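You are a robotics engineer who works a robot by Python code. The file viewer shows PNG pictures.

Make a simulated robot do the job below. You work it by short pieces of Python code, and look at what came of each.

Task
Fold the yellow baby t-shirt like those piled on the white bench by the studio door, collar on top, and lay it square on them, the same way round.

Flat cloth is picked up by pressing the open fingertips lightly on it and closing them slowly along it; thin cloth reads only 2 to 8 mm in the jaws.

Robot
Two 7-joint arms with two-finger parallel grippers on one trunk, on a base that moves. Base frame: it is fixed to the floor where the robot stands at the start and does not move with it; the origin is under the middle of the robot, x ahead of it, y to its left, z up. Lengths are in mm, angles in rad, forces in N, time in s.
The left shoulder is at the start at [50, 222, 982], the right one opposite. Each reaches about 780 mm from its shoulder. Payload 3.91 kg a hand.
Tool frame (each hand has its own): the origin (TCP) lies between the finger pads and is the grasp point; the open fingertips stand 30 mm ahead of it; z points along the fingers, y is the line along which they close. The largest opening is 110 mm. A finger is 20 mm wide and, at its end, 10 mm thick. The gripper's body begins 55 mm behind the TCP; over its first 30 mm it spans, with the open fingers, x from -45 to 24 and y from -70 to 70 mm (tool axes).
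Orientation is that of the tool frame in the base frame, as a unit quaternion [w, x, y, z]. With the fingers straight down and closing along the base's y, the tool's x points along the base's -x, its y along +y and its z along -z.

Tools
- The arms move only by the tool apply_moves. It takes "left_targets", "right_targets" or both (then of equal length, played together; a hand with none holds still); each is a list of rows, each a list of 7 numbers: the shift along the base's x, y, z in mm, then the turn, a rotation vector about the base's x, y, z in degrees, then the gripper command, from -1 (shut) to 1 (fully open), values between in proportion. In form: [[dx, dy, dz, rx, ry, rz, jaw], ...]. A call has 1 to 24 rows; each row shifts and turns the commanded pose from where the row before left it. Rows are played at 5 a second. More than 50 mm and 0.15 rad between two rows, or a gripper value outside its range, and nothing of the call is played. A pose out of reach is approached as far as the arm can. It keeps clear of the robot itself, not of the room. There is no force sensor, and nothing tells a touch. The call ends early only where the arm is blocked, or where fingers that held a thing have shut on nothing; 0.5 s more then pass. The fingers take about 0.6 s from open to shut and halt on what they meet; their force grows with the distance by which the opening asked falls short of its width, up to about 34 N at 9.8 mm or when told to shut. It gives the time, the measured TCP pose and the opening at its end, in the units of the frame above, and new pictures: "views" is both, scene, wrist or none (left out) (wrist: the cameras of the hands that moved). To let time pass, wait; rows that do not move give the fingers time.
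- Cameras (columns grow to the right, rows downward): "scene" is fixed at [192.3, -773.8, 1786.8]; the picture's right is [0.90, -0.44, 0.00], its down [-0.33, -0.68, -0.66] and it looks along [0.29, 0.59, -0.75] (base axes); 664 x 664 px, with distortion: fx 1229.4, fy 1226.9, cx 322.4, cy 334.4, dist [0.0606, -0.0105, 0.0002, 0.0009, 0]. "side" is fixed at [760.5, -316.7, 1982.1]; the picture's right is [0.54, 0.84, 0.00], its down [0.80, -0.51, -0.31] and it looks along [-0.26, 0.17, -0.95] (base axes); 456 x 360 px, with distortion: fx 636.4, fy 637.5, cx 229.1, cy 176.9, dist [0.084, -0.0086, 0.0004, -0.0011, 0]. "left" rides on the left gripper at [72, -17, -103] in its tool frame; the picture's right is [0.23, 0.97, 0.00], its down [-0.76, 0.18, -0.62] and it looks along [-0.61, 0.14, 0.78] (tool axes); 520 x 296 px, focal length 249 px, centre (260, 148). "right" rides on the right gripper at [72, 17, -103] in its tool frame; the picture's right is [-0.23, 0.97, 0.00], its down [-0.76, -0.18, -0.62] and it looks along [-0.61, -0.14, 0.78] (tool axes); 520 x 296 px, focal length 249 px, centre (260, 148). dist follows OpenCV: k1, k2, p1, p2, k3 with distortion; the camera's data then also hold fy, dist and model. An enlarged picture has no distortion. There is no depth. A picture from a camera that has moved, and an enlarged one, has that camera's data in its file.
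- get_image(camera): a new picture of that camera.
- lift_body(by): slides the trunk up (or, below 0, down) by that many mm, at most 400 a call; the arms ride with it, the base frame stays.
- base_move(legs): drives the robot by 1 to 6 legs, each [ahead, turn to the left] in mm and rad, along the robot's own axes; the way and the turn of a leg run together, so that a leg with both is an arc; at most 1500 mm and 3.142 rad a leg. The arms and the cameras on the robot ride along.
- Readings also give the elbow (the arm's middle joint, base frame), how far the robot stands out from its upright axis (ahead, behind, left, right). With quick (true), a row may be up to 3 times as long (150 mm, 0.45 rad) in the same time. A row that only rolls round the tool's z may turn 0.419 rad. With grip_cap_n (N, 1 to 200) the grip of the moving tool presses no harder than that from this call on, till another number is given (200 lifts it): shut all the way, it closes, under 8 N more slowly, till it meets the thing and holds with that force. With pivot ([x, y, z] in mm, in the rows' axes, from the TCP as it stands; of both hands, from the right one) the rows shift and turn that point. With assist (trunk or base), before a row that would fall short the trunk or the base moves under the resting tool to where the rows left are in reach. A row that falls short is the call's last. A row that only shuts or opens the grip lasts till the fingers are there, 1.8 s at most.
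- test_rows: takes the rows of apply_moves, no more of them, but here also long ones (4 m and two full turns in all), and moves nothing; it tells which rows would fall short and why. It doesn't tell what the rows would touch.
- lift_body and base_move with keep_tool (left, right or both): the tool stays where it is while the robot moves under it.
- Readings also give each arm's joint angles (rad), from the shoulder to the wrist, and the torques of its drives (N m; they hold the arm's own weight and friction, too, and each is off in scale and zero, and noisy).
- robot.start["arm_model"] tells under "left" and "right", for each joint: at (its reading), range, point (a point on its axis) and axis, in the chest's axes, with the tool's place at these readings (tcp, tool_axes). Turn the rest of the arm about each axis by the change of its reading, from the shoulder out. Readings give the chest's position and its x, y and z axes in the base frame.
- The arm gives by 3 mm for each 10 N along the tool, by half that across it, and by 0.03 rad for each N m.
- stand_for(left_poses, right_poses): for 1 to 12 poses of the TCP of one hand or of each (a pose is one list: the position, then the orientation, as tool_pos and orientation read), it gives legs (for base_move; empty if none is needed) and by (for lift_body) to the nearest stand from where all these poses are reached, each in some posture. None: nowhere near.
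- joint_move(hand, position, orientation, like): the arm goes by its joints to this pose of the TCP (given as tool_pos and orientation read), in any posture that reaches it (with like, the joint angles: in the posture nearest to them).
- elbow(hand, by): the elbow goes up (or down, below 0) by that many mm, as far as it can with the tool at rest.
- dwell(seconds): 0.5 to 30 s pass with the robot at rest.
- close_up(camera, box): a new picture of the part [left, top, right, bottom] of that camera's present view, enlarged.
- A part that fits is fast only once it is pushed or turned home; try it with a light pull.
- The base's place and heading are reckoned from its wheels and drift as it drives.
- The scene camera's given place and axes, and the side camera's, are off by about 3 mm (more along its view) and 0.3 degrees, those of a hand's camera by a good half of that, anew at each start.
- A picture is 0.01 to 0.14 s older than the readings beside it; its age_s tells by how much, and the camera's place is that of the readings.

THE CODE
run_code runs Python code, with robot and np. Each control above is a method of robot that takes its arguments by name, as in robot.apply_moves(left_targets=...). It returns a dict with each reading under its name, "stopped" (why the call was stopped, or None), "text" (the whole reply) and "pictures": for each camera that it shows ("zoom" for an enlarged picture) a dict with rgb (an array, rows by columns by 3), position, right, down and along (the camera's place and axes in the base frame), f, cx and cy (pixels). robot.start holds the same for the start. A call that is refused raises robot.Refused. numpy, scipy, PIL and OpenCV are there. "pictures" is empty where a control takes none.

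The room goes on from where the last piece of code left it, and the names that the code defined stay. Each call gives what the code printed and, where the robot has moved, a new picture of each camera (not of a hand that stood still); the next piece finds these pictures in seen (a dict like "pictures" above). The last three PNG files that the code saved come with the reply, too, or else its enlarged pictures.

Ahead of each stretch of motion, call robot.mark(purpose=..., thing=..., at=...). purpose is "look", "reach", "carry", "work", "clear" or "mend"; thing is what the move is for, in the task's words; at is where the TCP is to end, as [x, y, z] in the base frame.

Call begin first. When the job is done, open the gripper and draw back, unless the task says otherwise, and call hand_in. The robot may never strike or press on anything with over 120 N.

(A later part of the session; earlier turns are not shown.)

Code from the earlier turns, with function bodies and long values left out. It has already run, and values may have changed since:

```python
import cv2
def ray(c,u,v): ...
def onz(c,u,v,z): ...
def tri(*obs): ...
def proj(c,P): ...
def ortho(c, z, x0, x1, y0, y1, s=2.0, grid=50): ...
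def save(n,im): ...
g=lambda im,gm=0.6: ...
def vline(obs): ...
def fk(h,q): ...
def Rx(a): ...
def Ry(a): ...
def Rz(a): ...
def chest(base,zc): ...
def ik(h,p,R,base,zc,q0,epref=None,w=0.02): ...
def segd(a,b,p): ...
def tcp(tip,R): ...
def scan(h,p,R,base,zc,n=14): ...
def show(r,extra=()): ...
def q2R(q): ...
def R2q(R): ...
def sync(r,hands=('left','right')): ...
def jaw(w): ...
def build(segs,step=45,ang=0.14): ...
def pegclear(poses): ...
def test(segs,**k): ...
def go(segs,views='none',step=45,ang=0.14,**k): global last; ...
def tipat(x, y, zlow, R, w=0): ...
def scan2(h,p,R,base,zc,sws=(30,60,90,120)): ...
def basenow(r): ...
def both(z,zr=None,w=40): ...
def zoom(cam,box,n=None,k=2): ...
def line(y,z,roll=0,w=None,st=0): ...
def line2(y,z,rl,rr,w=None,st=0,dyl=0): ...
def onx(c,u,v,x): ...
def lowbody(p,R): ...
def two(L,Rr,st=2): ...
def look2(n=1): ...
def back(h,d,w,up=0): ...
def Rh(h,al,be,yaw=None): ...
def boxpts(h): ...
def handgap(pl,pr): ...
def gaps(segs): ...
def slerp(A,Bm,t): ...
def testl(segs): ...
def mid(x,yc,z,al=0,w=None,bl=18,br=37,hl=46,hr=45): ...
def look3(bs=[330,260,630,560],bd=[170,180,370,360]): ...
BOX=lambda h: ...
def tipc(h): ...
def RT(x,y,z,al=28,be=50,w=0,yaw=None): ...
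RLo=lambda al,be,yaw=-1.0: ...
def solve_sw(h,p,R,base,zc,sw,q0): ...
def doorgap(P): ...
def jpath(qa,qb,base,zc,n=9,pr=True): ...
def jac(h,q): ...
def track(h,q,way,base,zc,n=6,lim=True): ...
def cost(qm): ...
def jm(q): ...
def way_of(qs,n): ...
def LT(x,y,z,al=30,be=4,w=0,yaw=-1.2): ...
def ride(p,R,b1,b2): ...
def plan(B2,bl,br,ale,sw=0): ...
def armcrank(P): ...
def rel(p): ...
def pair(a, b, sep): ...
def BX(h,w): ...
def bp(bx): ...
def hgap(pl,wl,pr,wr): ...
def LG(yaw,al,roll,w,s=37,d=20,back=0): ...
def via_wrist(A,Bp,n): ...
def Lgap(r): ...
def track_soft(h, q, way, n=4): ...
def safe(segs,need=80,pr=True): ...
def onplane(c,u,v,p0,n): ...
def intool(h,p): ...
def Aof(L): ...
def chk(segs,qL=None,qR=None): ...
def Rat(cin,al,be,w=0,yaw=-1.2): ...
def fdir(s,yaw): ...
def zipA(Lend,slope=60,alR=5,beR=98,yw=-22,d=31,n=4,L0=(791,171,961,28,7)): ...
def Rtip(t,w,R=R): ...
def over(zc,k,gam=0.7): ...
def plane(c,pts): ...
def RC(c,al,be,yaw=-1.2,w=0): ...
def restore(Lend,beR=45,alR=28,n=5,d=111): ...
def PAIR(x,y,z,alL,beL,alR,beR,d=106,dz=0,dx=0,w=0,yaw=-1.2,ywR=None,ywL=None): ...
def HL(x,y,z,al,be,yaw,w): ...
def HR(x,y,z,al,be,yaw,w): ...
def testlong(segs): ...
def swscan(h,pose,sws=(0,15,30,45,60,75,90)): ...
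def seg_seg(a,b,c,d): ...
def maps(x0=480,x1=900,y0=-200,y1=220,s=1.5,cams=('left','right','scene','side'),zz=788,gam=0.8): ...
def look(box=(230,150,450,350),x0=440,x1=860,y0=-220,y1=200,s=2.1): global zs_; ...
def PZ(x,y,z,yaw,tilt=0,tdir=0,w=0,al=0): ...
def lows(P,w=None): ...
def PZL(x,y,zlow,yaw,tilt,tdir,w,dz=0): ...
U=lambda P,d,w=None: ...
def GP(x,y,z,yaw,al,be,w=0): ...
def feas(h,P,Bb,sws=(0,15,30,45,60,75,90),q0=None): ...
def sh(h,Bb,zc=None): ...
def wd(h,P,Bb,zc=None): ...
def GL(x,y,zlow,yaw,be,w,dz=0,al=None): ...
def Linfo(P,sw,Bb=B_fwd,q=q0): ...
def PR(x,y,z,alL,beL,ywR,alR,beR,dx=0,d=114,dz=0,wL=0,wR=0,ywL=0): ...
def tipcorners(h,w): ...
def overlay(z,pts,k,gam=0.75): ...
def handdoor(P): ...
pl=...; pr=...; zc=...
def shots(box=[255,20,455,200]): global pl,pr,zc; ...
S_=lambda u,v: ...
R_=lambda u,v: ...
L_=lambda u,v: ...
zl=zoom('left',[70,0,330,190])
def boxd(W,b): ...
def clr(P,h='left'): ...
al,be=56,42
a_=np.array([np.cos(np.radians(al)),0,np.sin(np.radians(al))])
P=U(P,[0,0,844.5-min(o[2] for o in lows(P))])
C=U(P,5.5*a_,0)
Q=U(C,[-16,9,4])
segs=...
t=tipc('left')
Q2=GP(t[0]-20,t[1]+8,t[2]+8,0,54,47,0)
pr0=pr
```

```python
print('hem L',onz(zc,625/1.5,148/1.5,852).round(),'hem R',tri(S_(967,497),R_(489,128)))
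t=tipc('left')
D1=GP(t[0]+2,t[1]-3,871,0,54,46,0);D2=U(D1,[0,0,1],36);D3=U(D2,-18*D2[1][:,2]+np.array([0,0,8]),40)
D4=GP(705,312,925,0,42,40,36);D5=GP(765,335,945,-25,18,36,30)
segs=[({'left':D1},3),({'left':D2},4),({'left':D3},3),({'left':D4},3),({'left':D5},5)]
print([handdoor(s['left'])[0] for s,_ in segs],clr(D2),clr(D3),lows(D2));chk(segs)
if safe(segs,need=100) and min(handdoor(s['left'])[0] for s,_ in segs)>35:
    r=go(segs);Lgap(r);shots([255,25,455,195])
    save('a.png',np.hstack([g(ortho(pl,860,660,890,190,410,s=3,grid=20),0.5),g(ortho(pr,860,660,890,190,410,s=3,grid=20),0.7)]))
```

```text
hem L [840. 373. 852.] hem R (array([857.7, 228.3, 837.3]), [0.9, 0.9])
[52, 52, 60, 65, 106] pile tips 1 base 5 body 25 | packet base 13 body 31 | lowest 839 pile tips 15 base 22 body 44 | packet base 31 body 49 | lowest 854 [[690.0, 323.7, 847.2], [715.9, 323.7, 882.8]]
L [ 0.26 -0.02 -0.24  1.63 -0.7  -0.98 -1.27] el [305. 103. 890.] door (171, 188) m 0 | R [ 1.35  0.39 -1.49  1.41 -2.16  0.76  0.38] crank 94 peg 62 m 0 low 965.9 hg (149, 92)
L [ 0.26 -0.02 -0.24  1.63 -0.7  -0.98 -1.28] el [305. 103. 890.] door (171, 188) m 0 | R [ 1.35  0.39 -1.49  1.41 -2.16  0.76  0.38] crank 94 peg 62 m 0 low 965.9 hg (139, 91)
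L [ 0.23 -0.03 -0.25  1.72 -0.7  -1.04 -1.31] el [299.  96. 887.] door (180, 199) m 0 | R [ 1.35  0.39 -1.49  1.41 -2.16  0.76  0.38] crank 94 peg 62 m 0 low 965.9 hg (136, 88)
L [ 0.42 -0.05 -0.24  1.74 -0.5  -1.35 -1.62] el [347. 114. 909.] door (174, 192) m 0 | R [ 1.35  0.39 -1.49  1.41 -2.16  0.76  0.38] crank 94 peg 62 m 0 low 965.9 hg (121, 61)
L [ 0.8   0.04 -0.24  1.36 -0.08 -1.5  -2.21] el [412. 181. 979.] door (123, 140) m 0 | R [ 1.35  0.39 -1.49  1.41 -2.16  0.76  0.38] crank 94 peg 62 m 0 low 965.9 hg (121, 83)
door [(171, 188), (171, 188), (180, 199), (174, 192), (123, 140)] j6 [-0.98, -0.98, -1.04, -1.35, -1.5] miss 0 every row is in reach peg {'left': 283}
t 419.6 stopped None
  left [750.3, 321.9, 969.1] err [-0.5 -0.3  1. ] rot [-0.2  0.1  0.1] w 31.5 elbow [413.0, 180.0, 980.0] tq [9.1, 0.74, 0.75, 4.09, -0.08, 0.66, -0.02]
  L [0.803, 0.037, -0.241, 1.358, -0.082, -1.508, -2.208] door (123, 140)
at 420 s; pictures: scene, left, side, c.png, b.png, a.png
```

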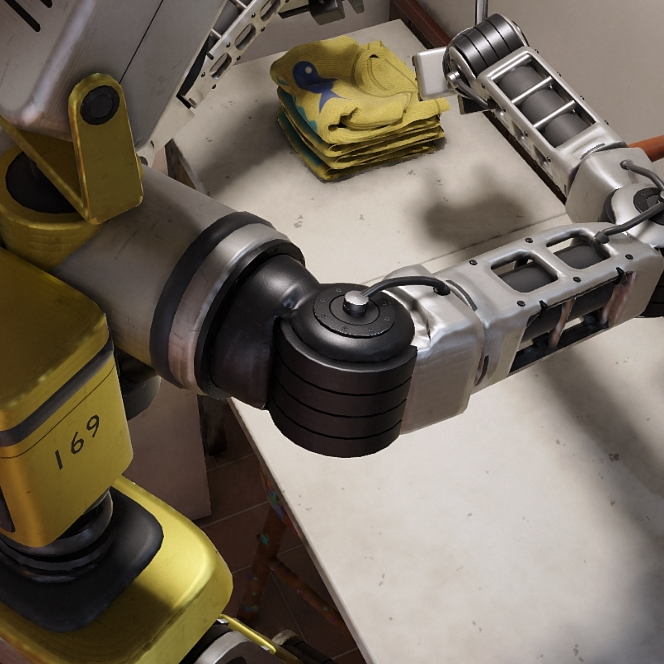

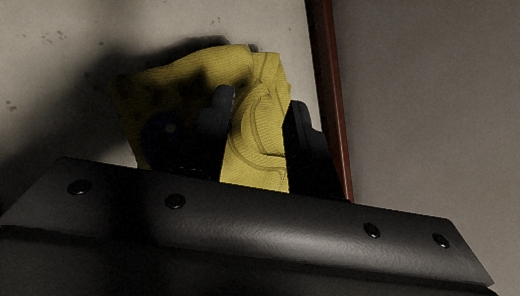

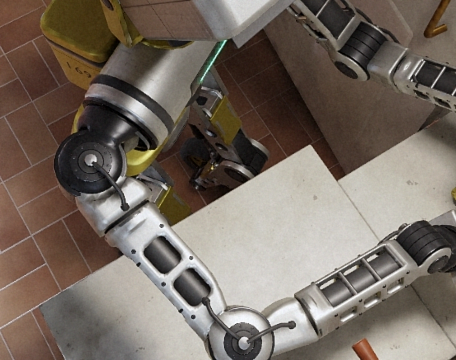

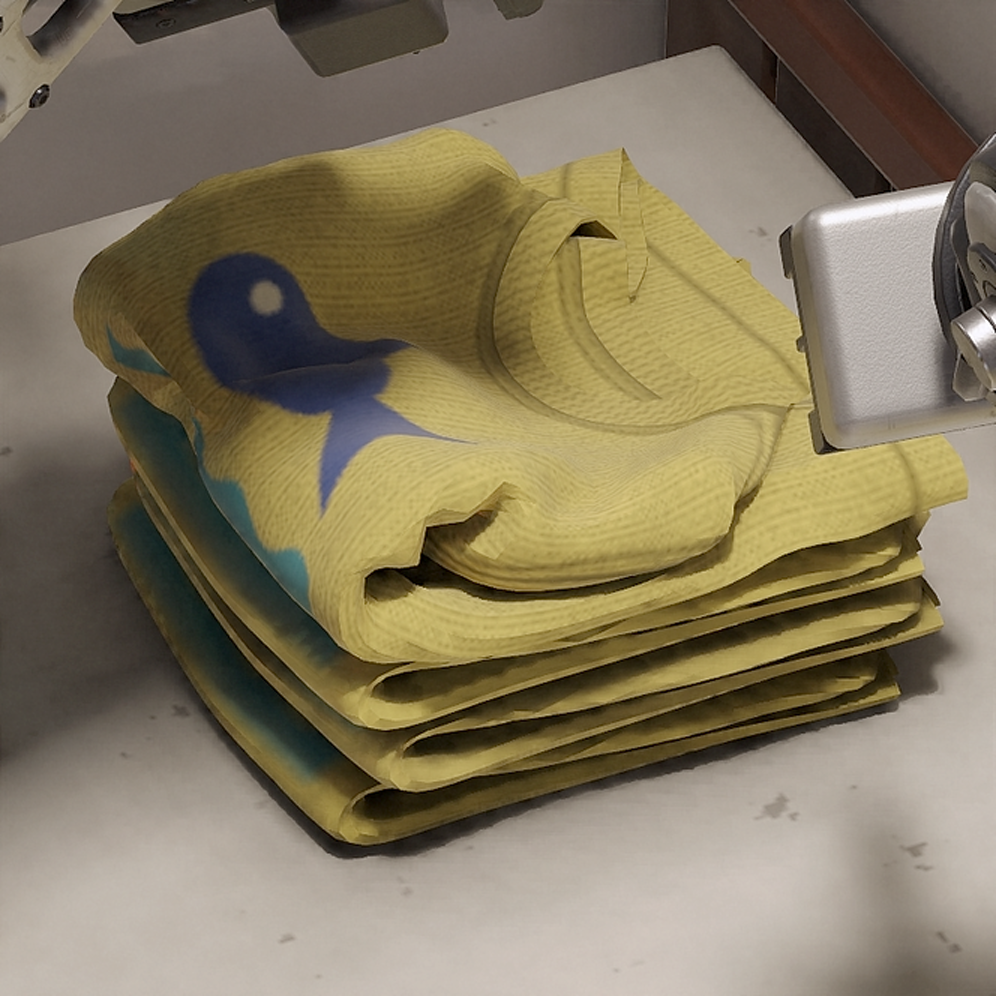

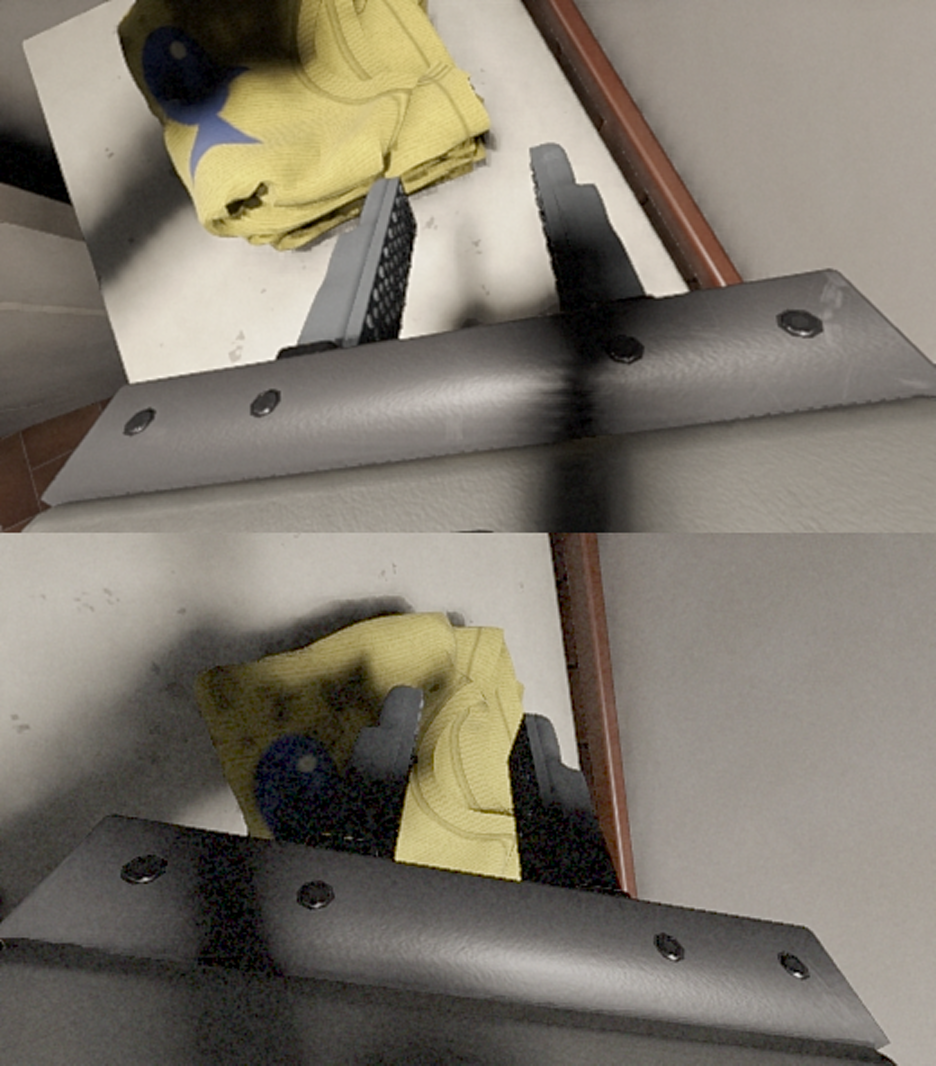

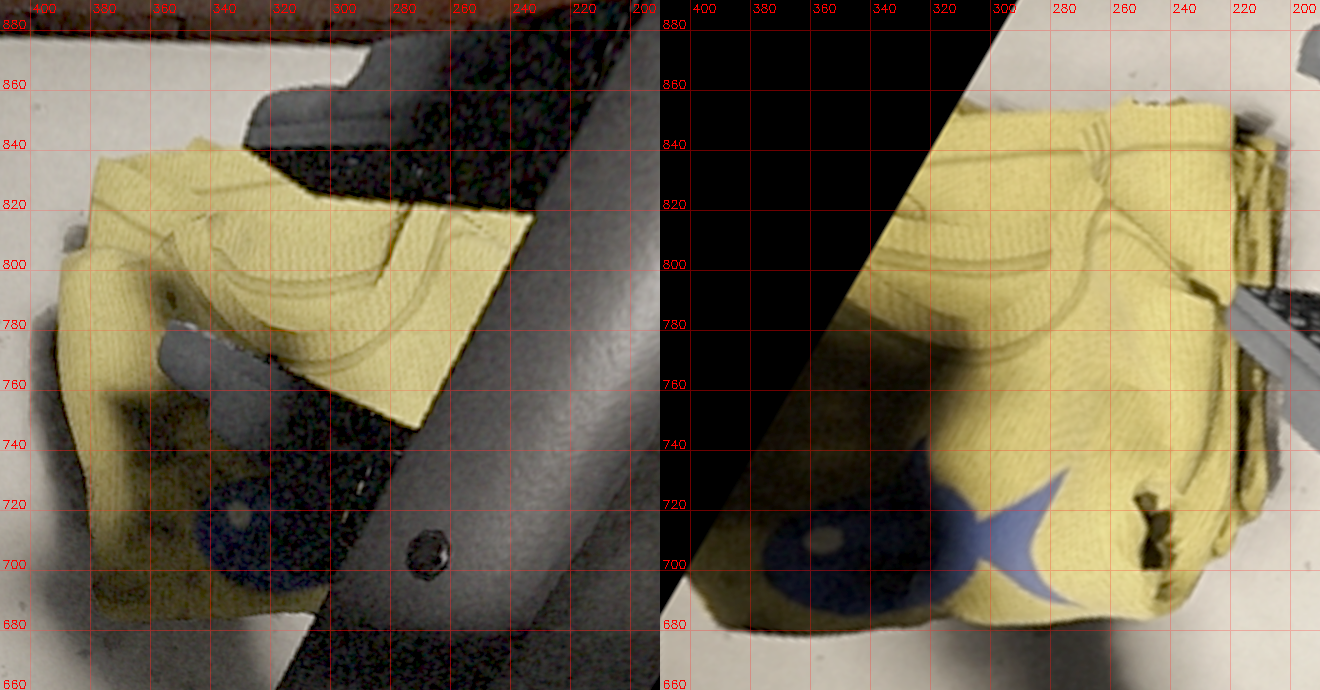

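```python
robot.mark(purpose='mend',thing='collar end of the yellow t-shirt, drawn over the hem',at=[812,342,885])
LT_=GL(789,355,845.5,-45,33,29,dz=0);RT_=GL(793,249,842.3,-25,49,31,dz=0)
cl={'left':U(LT_,[0,0,0],0),'right':U(RT_,[0,0,0],0)}
segs=[({'left':U(LT_,[0,0,48]),'right':U(RT_,[0,-6,50])},5),({'left':LT_,'right':RT_},5),(cl,7),(cl,1),({'left':U(LT_,[11,-2,16],0),'right':U(RT_,[11,0,19],0)},4)]
chk([segs[0],segs[1],segs[-1]])
if safe(segs,need=100):
    r=go(segs);shots([255,25,455,195])
```

```text
L [ 0.98  0.06 -0.35  0.91  0.05 -1.34 -2.61] el [ 437.  200. 1023.] door (109, 123) m 0 | R [ 1.26  0.04 -1.49  1.   -2.26  0.67  0.52] crank 130 peg 141 m 0 low 920.9 hg (57, 30)
L [ 0.94  0.05 -0.36  0.82  0.03 -1.21 -2.59] el [ 433.  194. 1013.] door (113, 125) m 0 | R [ 1.18 -0.03 -1.51  0.83 -2.27  0.55  0.47] crank 146 peg 159 m 0 low 870.9 hg (53, 26)
L [ 1.    0.03 -0.36  0.76  0.03 -1.22 -2.59] el [ 444.  192. 1028.] door (118, 130) m 0 | R [ 1.22 -0.03 -1.5   0.83 -2.21  0.57  0.42] crank 139 peg 148 m 0 low 889.9 hg (59, 23)
door [(109, 123), (113, 125), (113, 125), (113, 125), (118, 130)] j6 [-1.34, -1.21, -1.21, -1.21, -1.22] miss 0 every row is in reach peg {'left': 315, 'right': 72}
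t 431.7 stopped None
  left [793.2, 346.0, 891.7] err [-0.6 -0.8  0.1] rot [-0.1 -0.2  0.3] w 2.0 elbow [443.9, 194.0, 1027.0] tq [10.75, -0.16, 0.46, 4.48, -0.23, 0.53, 0.02]
  right [797.5, 232.7, 888.0] err [ 0.6 -1.1  0.2] rot [-0.3 -0.2 -0.1] w 2.8 elbow [658.1, -169.0, 1068.0] tq [16.66, -1.64, 4.93, 1.85, -0.25, -0.76, 0.01]
at 432 s; pictures: scene, right, left, side, c.png, b.png
```

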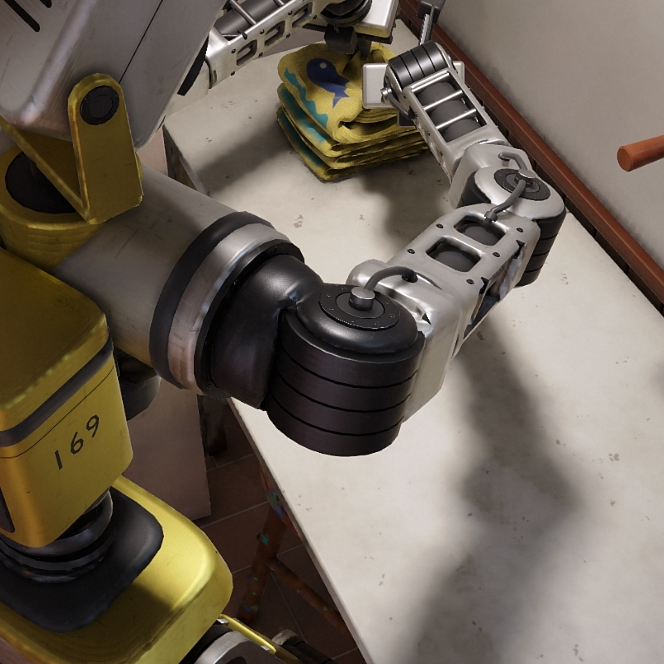

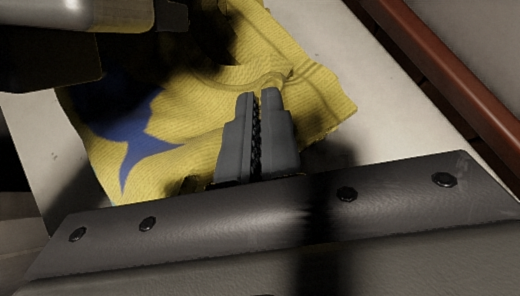

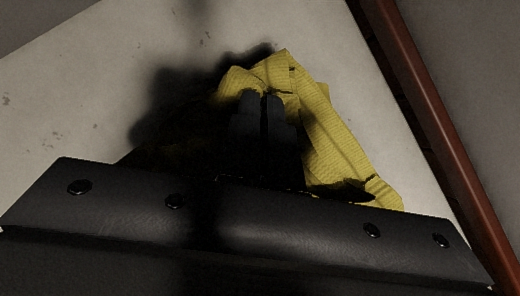

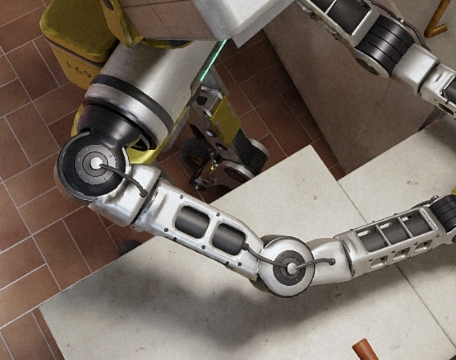

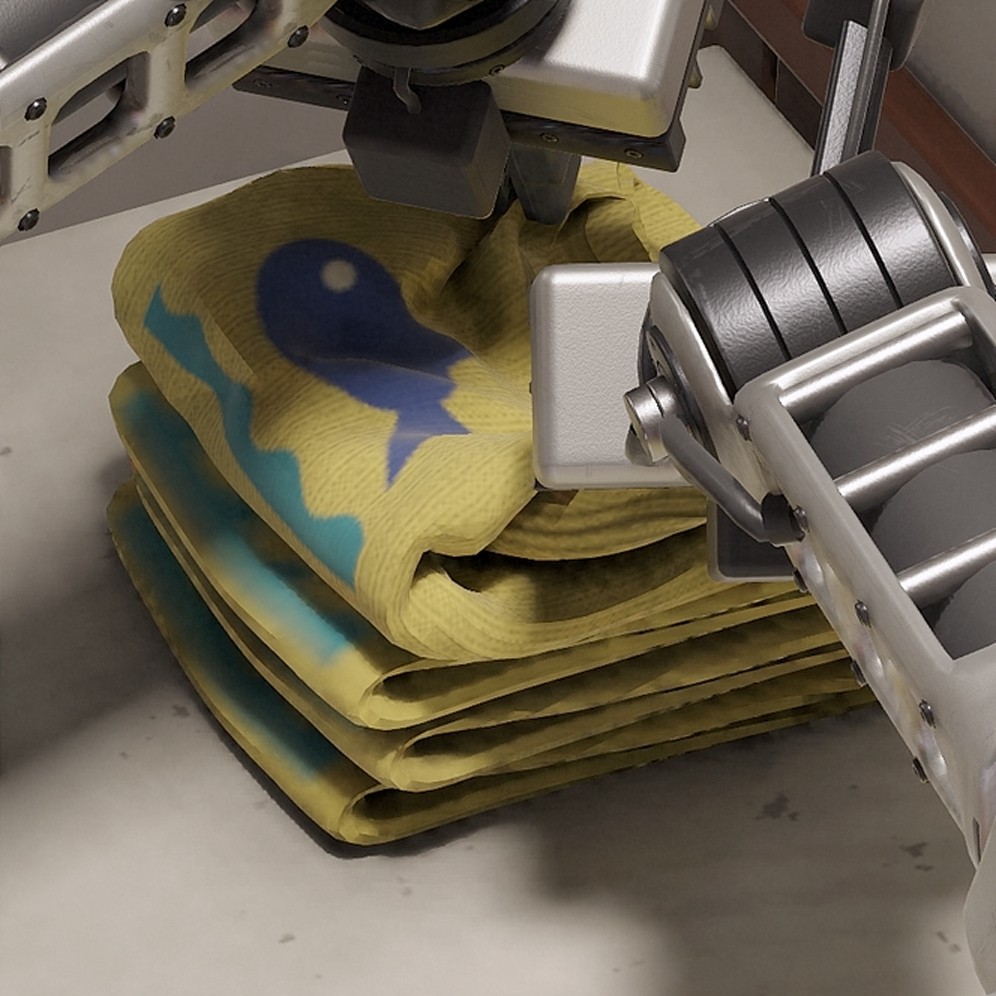

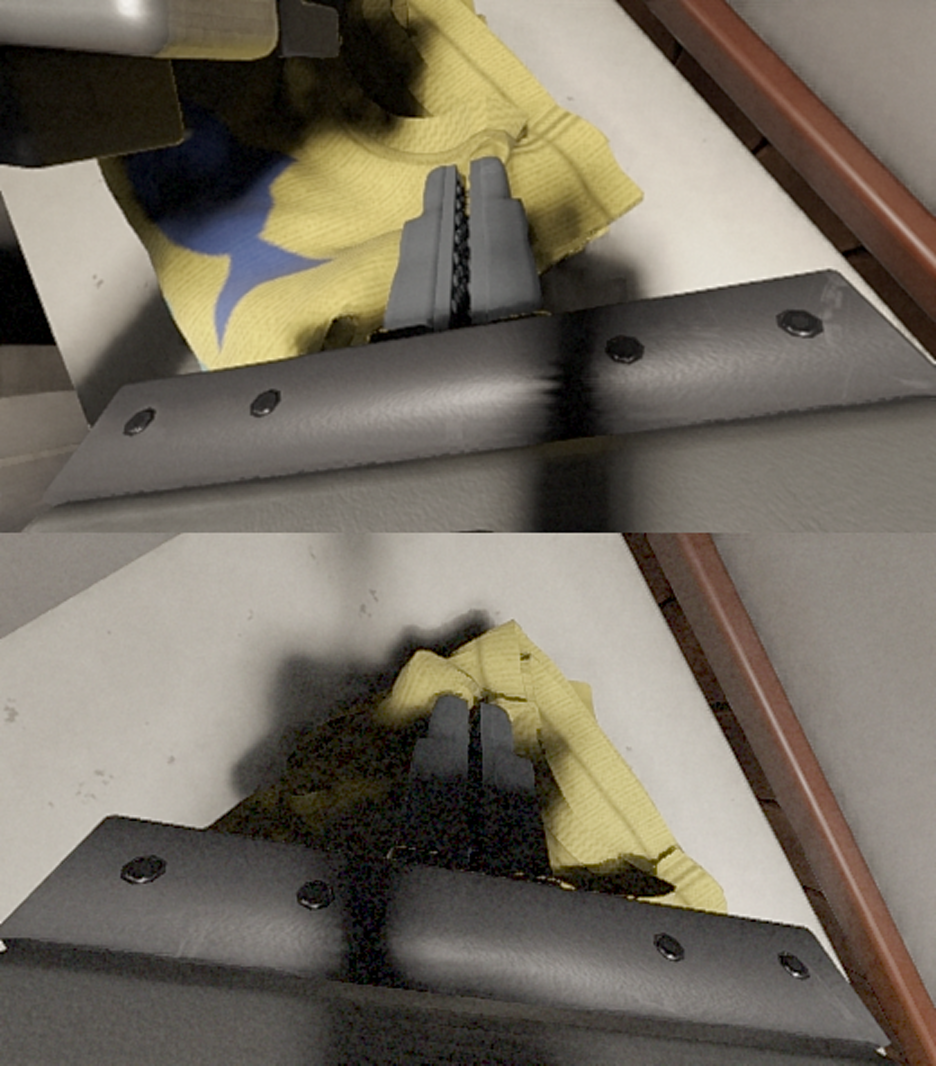

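```python
tl,tr=tipc('left'),tipc('right');print(tl,tr)
E1={'left':GP(tl[0]+15,tl[1]-4,859,-43,3,35),'right':GP(tr[0]+12,tr[1],857,-25,1,51)}
E2={'left':GP(tl[0]+22,tl[1]-10,858,-43,4,36,22),'right':GP(tr[0]+22,tr[1]-4,855,-25,2,51,22)}
E3={'left':GP(tl[0]+31,tl[1]-12,859,-40,7,36,26),'right':GP(tr[0]+31,tr[1]-6,855,-25,3,51,26)}
E4={'left':GP(tl[0]+27,tl[1]-14,900,-36,11,35,26),'right':GP(tr[0]+28,tr[1]-16,896,-24,5,51,26)}
E5={'left':GP(790,300,985,-12,26,26,50),'right':GP(812,140,975,-18,8,44,50)}
segs=[(E1,4),(E2,4),(E3,2),(E4,3),(E5,7)]
chk(segs)
if safe(segs,need=100):
    r=go(segs[:3]);robot.mark(purpose='clear',thing='folded yellow t-shirt on the pile',at=[778,288,1010]);r=go(segs[3:]);shots([265,25,455,195])
    save('a.png',np.hstack([g(ortho(pl,858,660,890,190,410,s=3,grid=20),0.5),g(ortho(pr,858,660,890,190,410,s=3,grid=20),0.7)]))
```

```text
[805.33726681 358.33726681 866.4       ] [806.49536274 254.35132266 868.1       ]
L [ 1.02  0.01 -0.38  0.68  0.02 -1.12 -2.51] el [ 450.  187. 1033.] door (124, 137) m 0 | R [ 1.18 -0.04 -1.48  0.75 -2.22  0.5   0.36] crank 142 peg 148 m 0 low 874.3 hg (57, 24)
L [ 1.02 -0.01 -0.38  0.66  0.01 -1.09 -2.49] el [ 452.  183. 1033.] door (129, 142) m 0 | R [ 1.19 -0.04 -1.48  0.72 -2.19  0.48  0.32] crank 140 peg 144 m 0 low 871.0 hg (49, 21)
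L [ 1.06 -0.03 -0.36  0.58  0.   -1.04 -2.42] el [ 460.  180. 1043.] door (134, 147) m 0 | R [ 1.19 -0.05 -1.48  0.68 -2.16  0.47  0.26] crank 139 peg 141 m 0 low 869.8 hg (51, 24)
L [ 1.04 -0.01 -0.33  0.76  0.02 -1.19 -2.37] el [ 455.  185. 1038.] door (128, 142) m 0 | R [ 1.25  0.05 -1.49  0.91 -2.25  0.59  0.39] crank 119 peg 120 m 0 low 908.3 hg (61, 31)
L [ 0.93 -0.05 -0.22  1.27 -0.06 -1.6  -1.97] el [ 446.  168. 1011.] door (144, 162) m 0 | R [ 1.41  0.43 -1.47  1.49 -2.11  0.9   0.37] crank 111 peg 80 m 0 low 994.7 hg (123, 71)
door [(124, 137), (129, 142), (134, 147), (128, 142), (144, 162)] j6 [-1.12, -1.09, -1.04, -1.19, -1.6] miss 0 every row is in reach peg {'left': 297, 'right': 80}
t 434.9 stopped None
  left [822.1, 334.6, 884.2] err [-0.6 -0.1  1.1] rot [ 0.1 -0.1  0.1] w 26.2 elbow [459.0, 180.0, 1042.0] tq [11.02, -0.72, 0.56, 4.34, -0.07, 0.52, 0.04]
  right [827.0, 227.0, 875.1] err [ 0.3 -0.6  1.2] rot [0.3 0.1 0.1] w 26.2 elbow [652.0, -163.0, 1064.0] tq [15.63, -1.07, 3.71, 0.62, -0.32, -0.36, 0.0]
t 437.6 stopped None
  left [775.1, 290.1, 1010.2] err [-0.6  0.5  1. ] rot [-0.3 -0.1 -0. ] w 49.5 elbow [447.0, 165.0, 1011.0] tq [9.98, -0.81, 0.3, 4.07, -0.05, 0.63, -0.11]
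  right [803.5, 120.7, 996.8] err [ 0.8 -0.4  0.4] rot [ 0.3 -0.  -0. ] w 50.0 elbow [719.0, -287.0, 1130.0] tq [16.07, -0.83, 7.42, 0.47, -0.2, -0.59, -0.08]
at 438 s; pictures: scene, right, left, side, c.png, b.png, a.png
```

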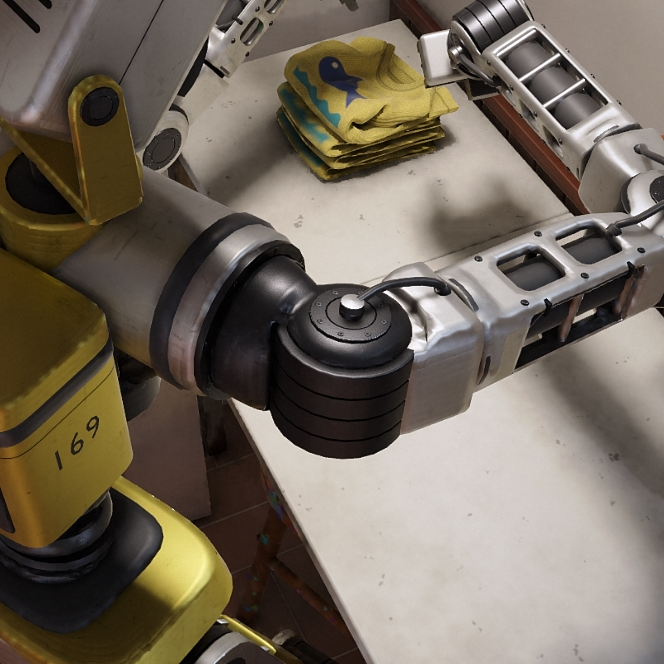

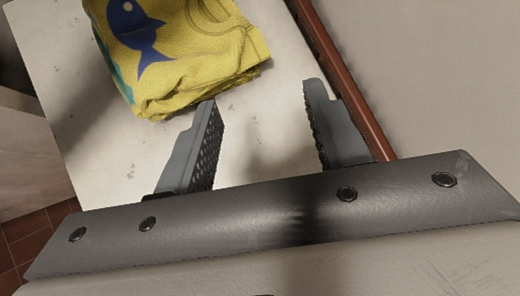

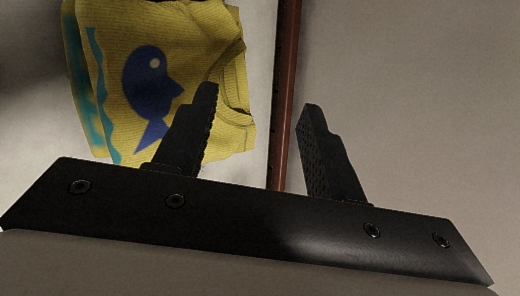

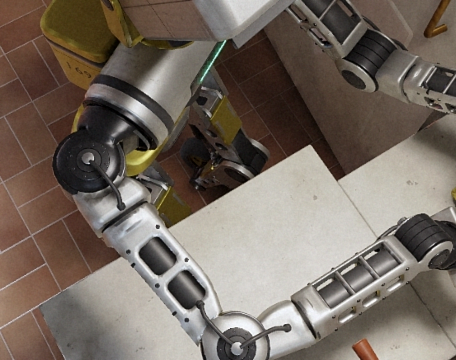

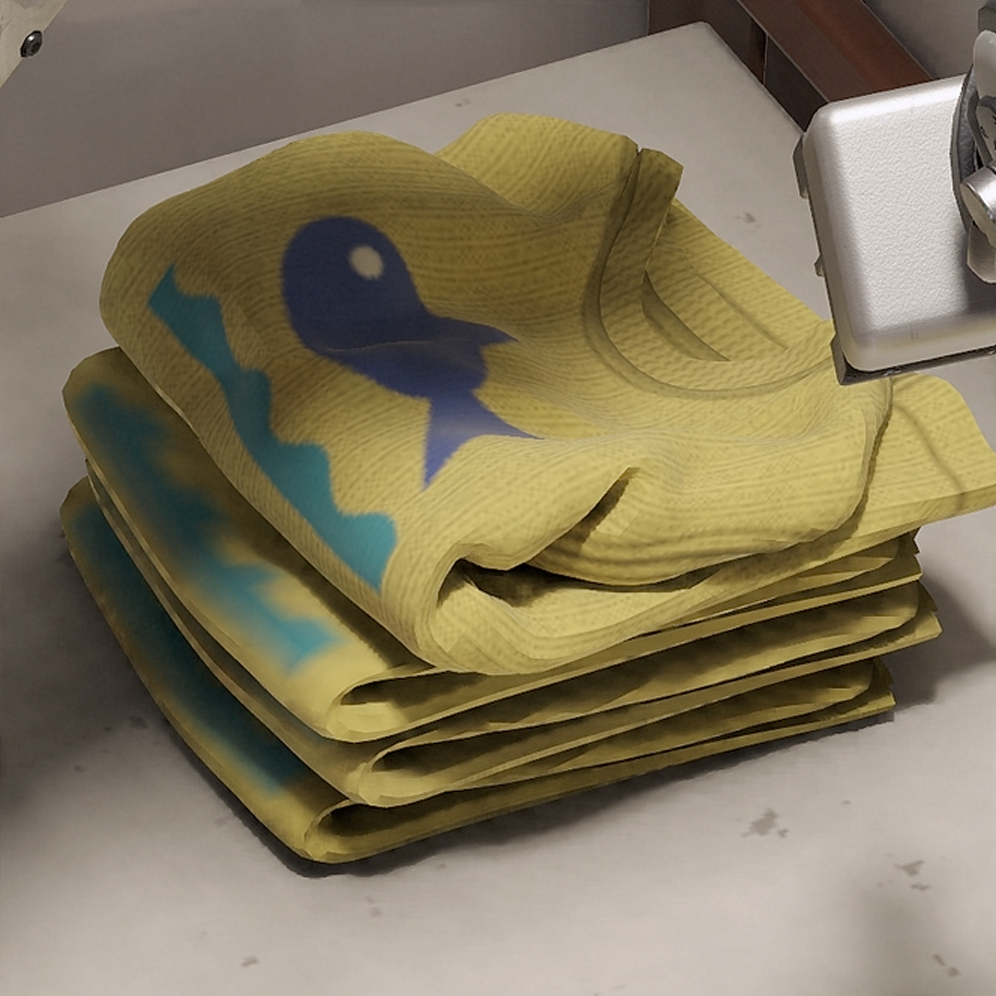

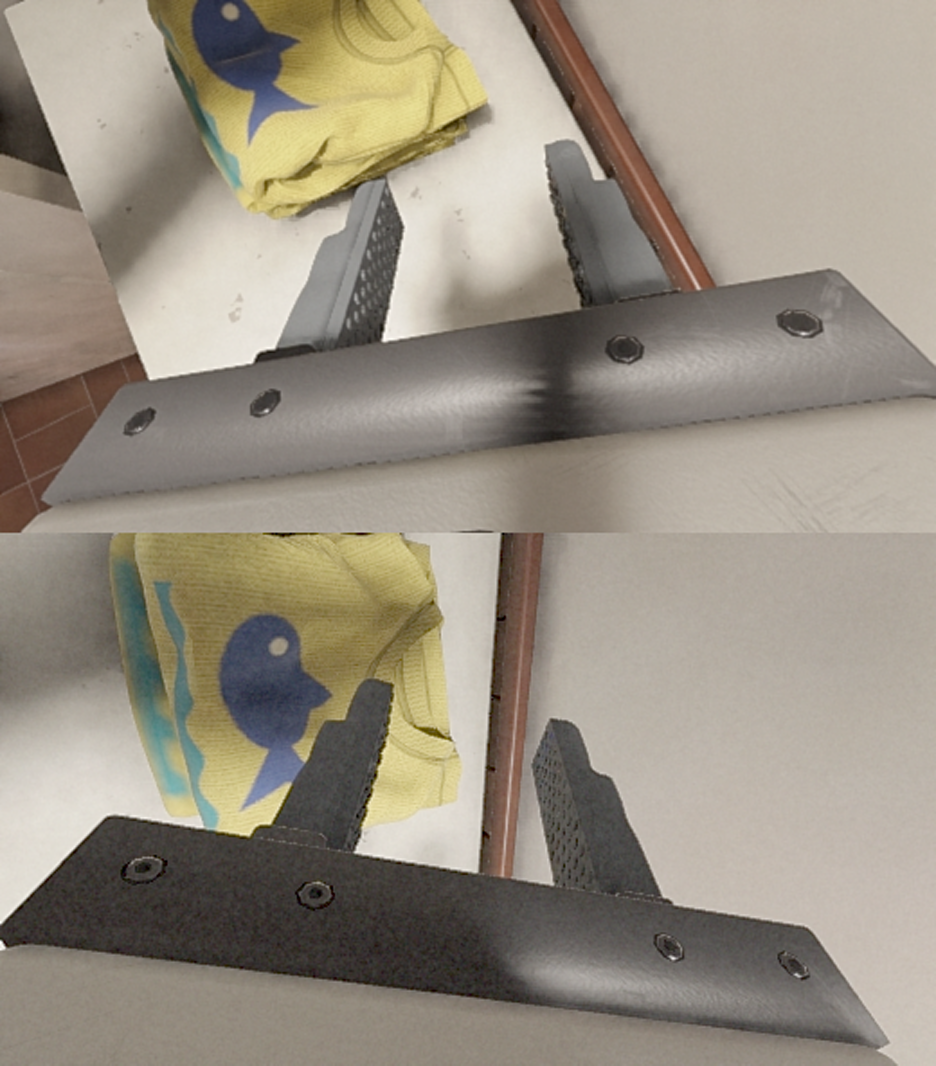

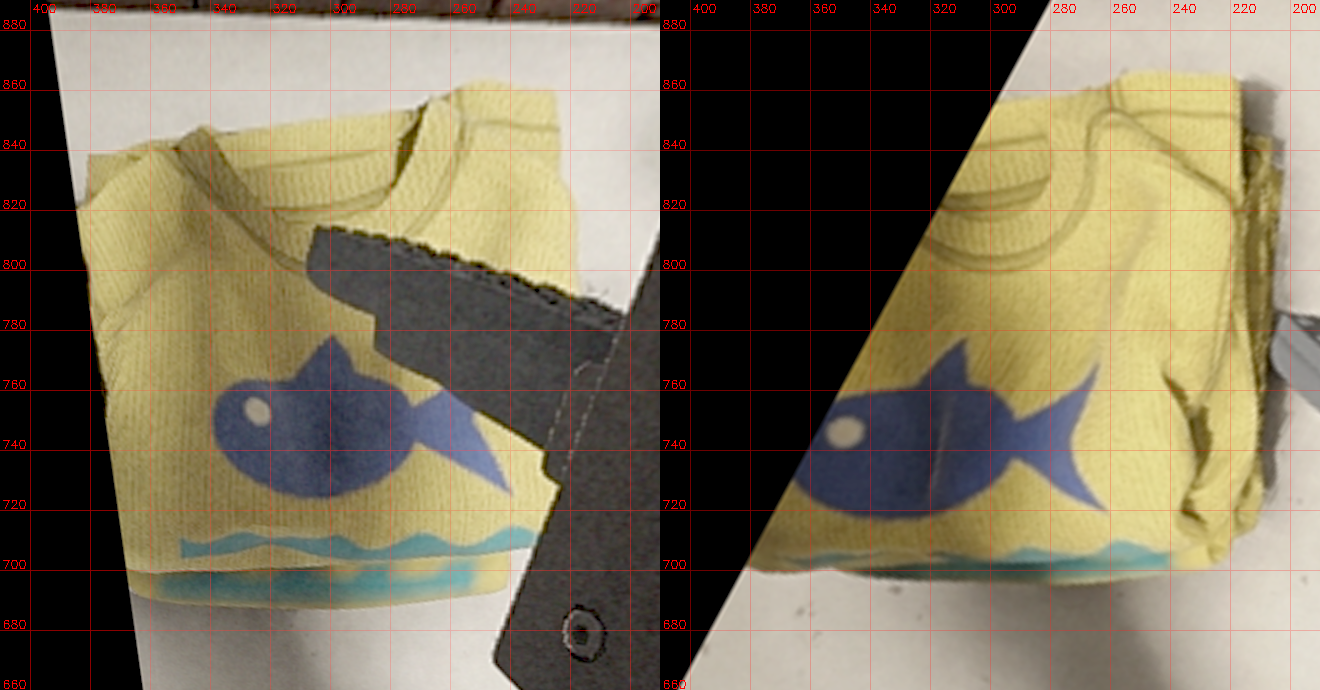

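```python
print('eye',tri(S_(366,262),R_(231,12),L_(279,647)))
print('fin',tri(S_(518,340),R_(299,41),L_(333,695)))
print('tail low',tri(S_(425,489),R_(249,146),L_(241,811)))
print('teal L top',tri(S_(174,264),L_(171,583)),'teal L bottom',tri(S_(148,304),L_(154,583)))
print('collar L tip',tri(S_(683,166),L_(442,622)),'hem R',tri(S_(1000,500),R_(487,103),L_(455,801)))
for nm,(u,v) in {'loop top L':(330,132),'shoulder L':(510,113),'fold L':(100,300),'ridge R':(560,440),'fold R low':(430,660)}.items():
    print(nm,[onz(zc,u/1.5,v/1.5,z_).round().tolist() for z_ in(850,865,875,885,895)])
zl=zoom('left',[40,0,300,190]);save('a.png',cv2.resize(g(zl['rgb'],0.55),None,fx=2,fy=2,interpolation=cv2.INTER_CUBIC))
zr=zoom('right',[70,0,290,130]);save('b.png',cv2.resize(g(zr['rgb'],0.8),None,fx=2,fy=2,interpolation=cv2.INTER_CUBIC))
zs=zoom('side',[420,160,456,240]);save('c.png',cv2.resize(g(zs['rgb'],0.8),None,fx=1.5,fy=1.5,interpolation=cv2.INTER_CUBIC))
```

```text
eye (array([750.2, 324.4, 878. ]), [2.6, 3.2, 0.8])
fin (array([777.5, 300.2, 863.3]), [2.7, 3.2, 0.9])
tail low (array([725.2, 246. , 876.2]), [2.4, 3.0, 1.2])
teal L top (array([711.4, 347.7, 871.6]), [0.8, 0.8]) teal L bottom (array([704.9, 348.1, 862.1]), [0.6, 0.6])
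collar L tip (array([844.4, 340.3, 861.9]), [0.9, 0.9]) hem R (array([865.4, 220.3, 842.7]), [3.6, 2.0, 2.5])
loop top L [[781.0, 405.0, 850.0], [772.0, 386.0, 865.0], [765.0, 373.0, 875.0], [759.0, 360.0, 885.0], [753.0, 348.0, 895.0]]
shoulder L [[824.0, 392.0, 850.0], [814.0, 373.0, 865.0], [807.0, 361.0, 875.0], [800.0, 348.0, 885.0], [794.0, 336.0, 895.0]]
fold L [[703.0, 369.0, 850.0], [694.0, 351.0, 865.0], [689.0, 338.0, 875.0], [684.0, 326.0, 885.0], [678.0, 314.0, 895.0]]
ridge R [[776.0, 274.0, 850.0], [766.0, 257.0, 865.0], [760.0, 246.0, 875.0], [754.0, 235.0, 885.0], [748.0, 224.0, 895.0]]
fold R low [[713.0, 217.0, 850.0], [705.0, 201.0, 865.0], [699.0, 191.0, 875.0], [694.0, 180.0, 885.0], [688.0, 170.0, 895.0]]
at 438 s; pictures: a.png, b.png, c.png
```

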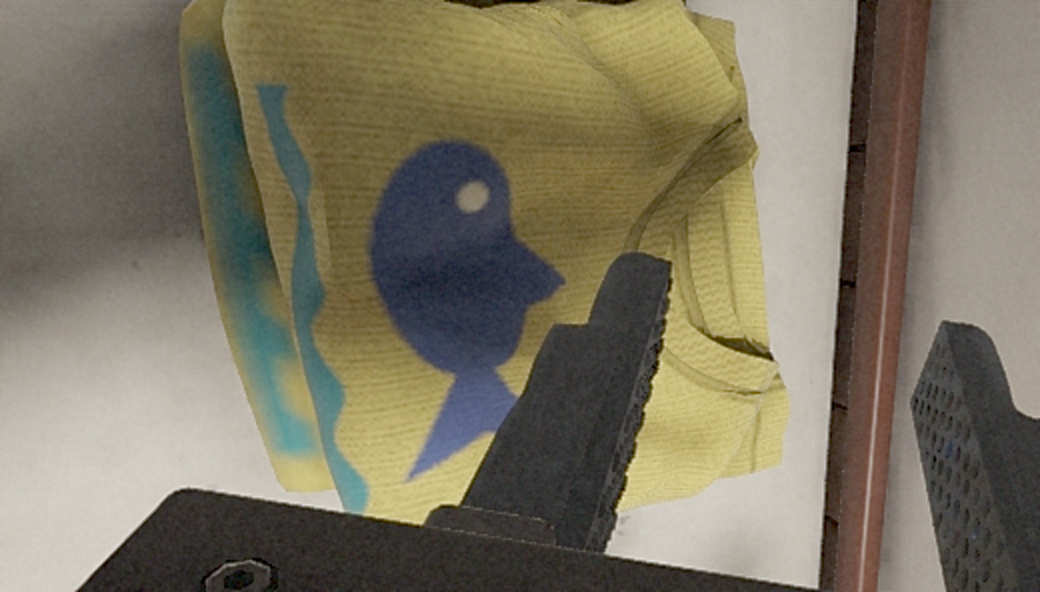

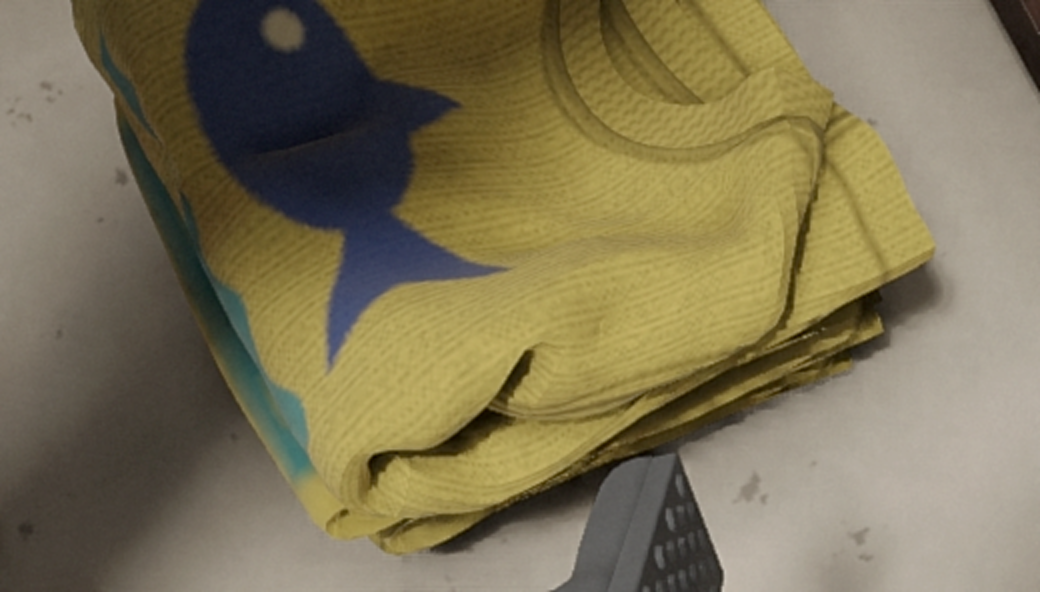

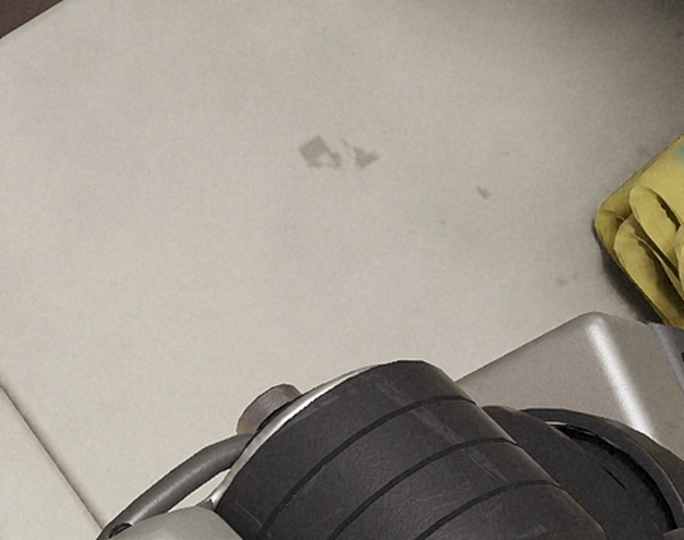

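```python
LPt=GL(735,337,852,-40,33,52,dz=0);RPt=GL(733,242,851.5,-6,64,30,dz=0)
print(lows(LPt),lows(RPt),clr(RPt,'right'),handdoor(LPt))
segs=[({'left':U(LPt,[0,0,50]),'right':U(RPt,[0,-6,50])},6),({'left':LPt,'right':RPt},5)]
chk(segs);print(safe(segs,need=95))
```

```text
[[715.1, 353.7, 852.0], [754.9, 320.3, 852.0]] [[718.1, 243.6, 851.5], [747.9, 240.4, 851.5]] pile tips 8 base 16 body 70 | packet base 0 body 36 | lowest 856 (97, array([625., 316., 957.]))
L [ 0.81  0.14 -0.36  1.3   0.02 -1.57 -2.5 ] el [400. 204. 982.] door (101, 124) m 0 | R [ 1.16  0.23 -1.51  1.27 -2.18  0.31  0.26] crank 117 peg 117 m 0 low 906.4 hg (51, 37)
L [ 0.74  0.13 -0.38  1.23  0.01 -1.44 -2.47] el [389. 197. 967.] door (105, 126) m 0 | R [ 1.12  0.16 -1.6   1.11 -2.11  0.18  0.19] crank 132 peg 142 m 0 low 856.4 hg (45, 35)
door [(101, 124), (105, 126)] j6 [-1.57, -1.44] miss 0 every row is in reach peg {'left': 310, 'right': 67}
True
at 438 s; pictures: scene, side
```

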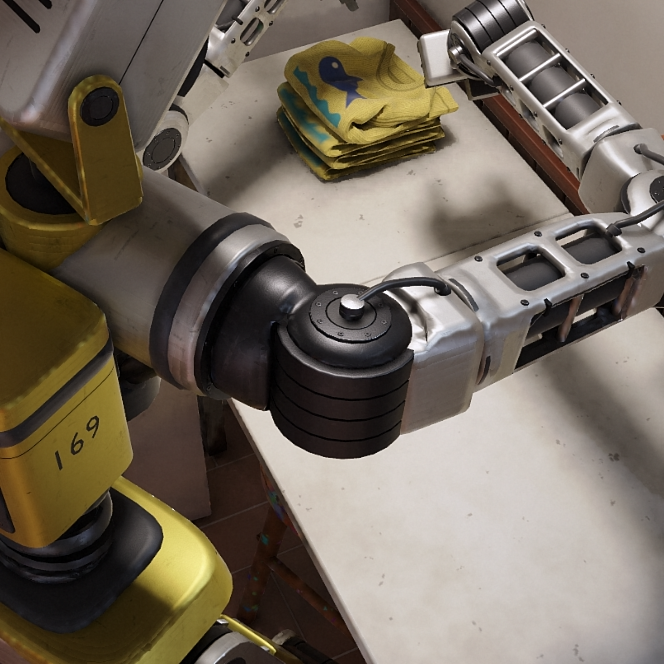

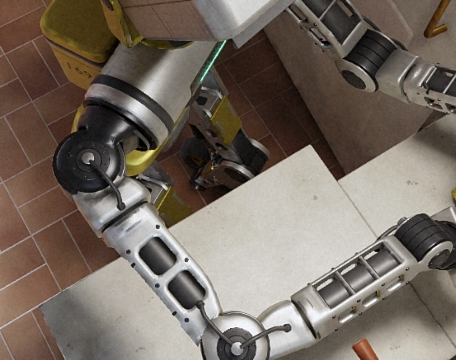

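```python
robot.mark(purpose='work',thing='fold of the yellow t-shirt, patted flat',at=[735,328,882])
LPt=GL(743,340,852,-36,34,50,dz=0);RPt=GL(739,240,851,-13,62,30,dz=0)
print(lows(LPt),lows(RPt))
segs=[({'left':U(LPt,[0,0,44]),'right':U(RPt,[0,0,44])},6),({'left':LPt,'right':RPt},5),({'left':LPt,'right':RPt},3)]
chk(segs[:2])
if safe(segs,need=95):
    r=go(segs);Lgap(r);zc=zoom('scene',[255,25,455,195]);im0=g(zc['rgb'],0.75)
    r=go([({'left':U(LPt,[6,2,52]),'right':U(RPt,[0,-4,52])},4)]);shots([255,25,455,195]);save('a.png',im0)
```

```text
[[722.8, 354.7, 852.0], [763.2, 325.3, 852.0]] [[724.4, 243.4, 851.0], [753.6, 236.6, 851.0]]
L [ 0.83  0.11 -0.38  1.23 -0.03 -1.54 -2.43] el [407. 199. 986.] door (108, 131) m 0 | R [ 1.12  0.19 -1.45  1.28 -2.49  0.44  0.55] crank 131 peg 133 m 0 low 903.1 hg (52, 31)
L [ 0.78  0.11 -0.39  1.17 -0.05 -1.43 -2.4 ] el [399. 193. 974.] door (111, 133) m 0 | R [ 1.04  0.15 -1.47  1.17 -2.54  0.35  0.54] crank 147 peg 148 m 0 low 859.1 hg (52, 31)
door [(108, 131), (111, 133), (111, 133)] j6 [-1.54, -1.43, -1.43] miss 0 every row is in reach peg {'left': 302, 'right': 75}
t 440.5 stopped None
  left [736.6, 332.3, 883.4] err [-0.9 -0.2  1.5] rot [-0.2 -0.1  0. ] w 49.5 elbow [399.0, 193.0, 973.0] tq [8.46, 0.38, 0.9, 4.0, -0.04, 0.1, 0.0]
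  right [734.2, 218.0, 875.8] err [ 0.2 -0.3  2.8] rot [ 0.3  0.  -0.2] w 30.0 elbow [664.0, -227.0, 1021.0] tq [12.57, -1.56, 4.77, 2.1, -0.06, -0.28, 0.01]
  L [0.775, 0.105, -0.382, 1.175, -0.049, -1.435, -2.403] door (111, 133)
t 442.4 stopped None
  left [743.3, 334.5, 935.2] err [-0.2  0.   1.3] rot [-0.2 -0.1  0. ] w 49.5 elbow [414.0, 200.0, 994.0] tq [9.73, -0.01, 1.16, 3.98, -0.16, 0.42, -0.07]
  right [734.9, 213.4, 925.6] err [ 0.9 -0.9  0.6] rot [-0.1  0.1 -0.3] w 30.0 elbow [681.0, -236.0, 1046.0] tq [15.17, -2.3, 6.22, 2.2, -0.12, -0.87, -0.07]
at 442 s; pictures: scene, right, left, side, c.png, b.png, a.png
```

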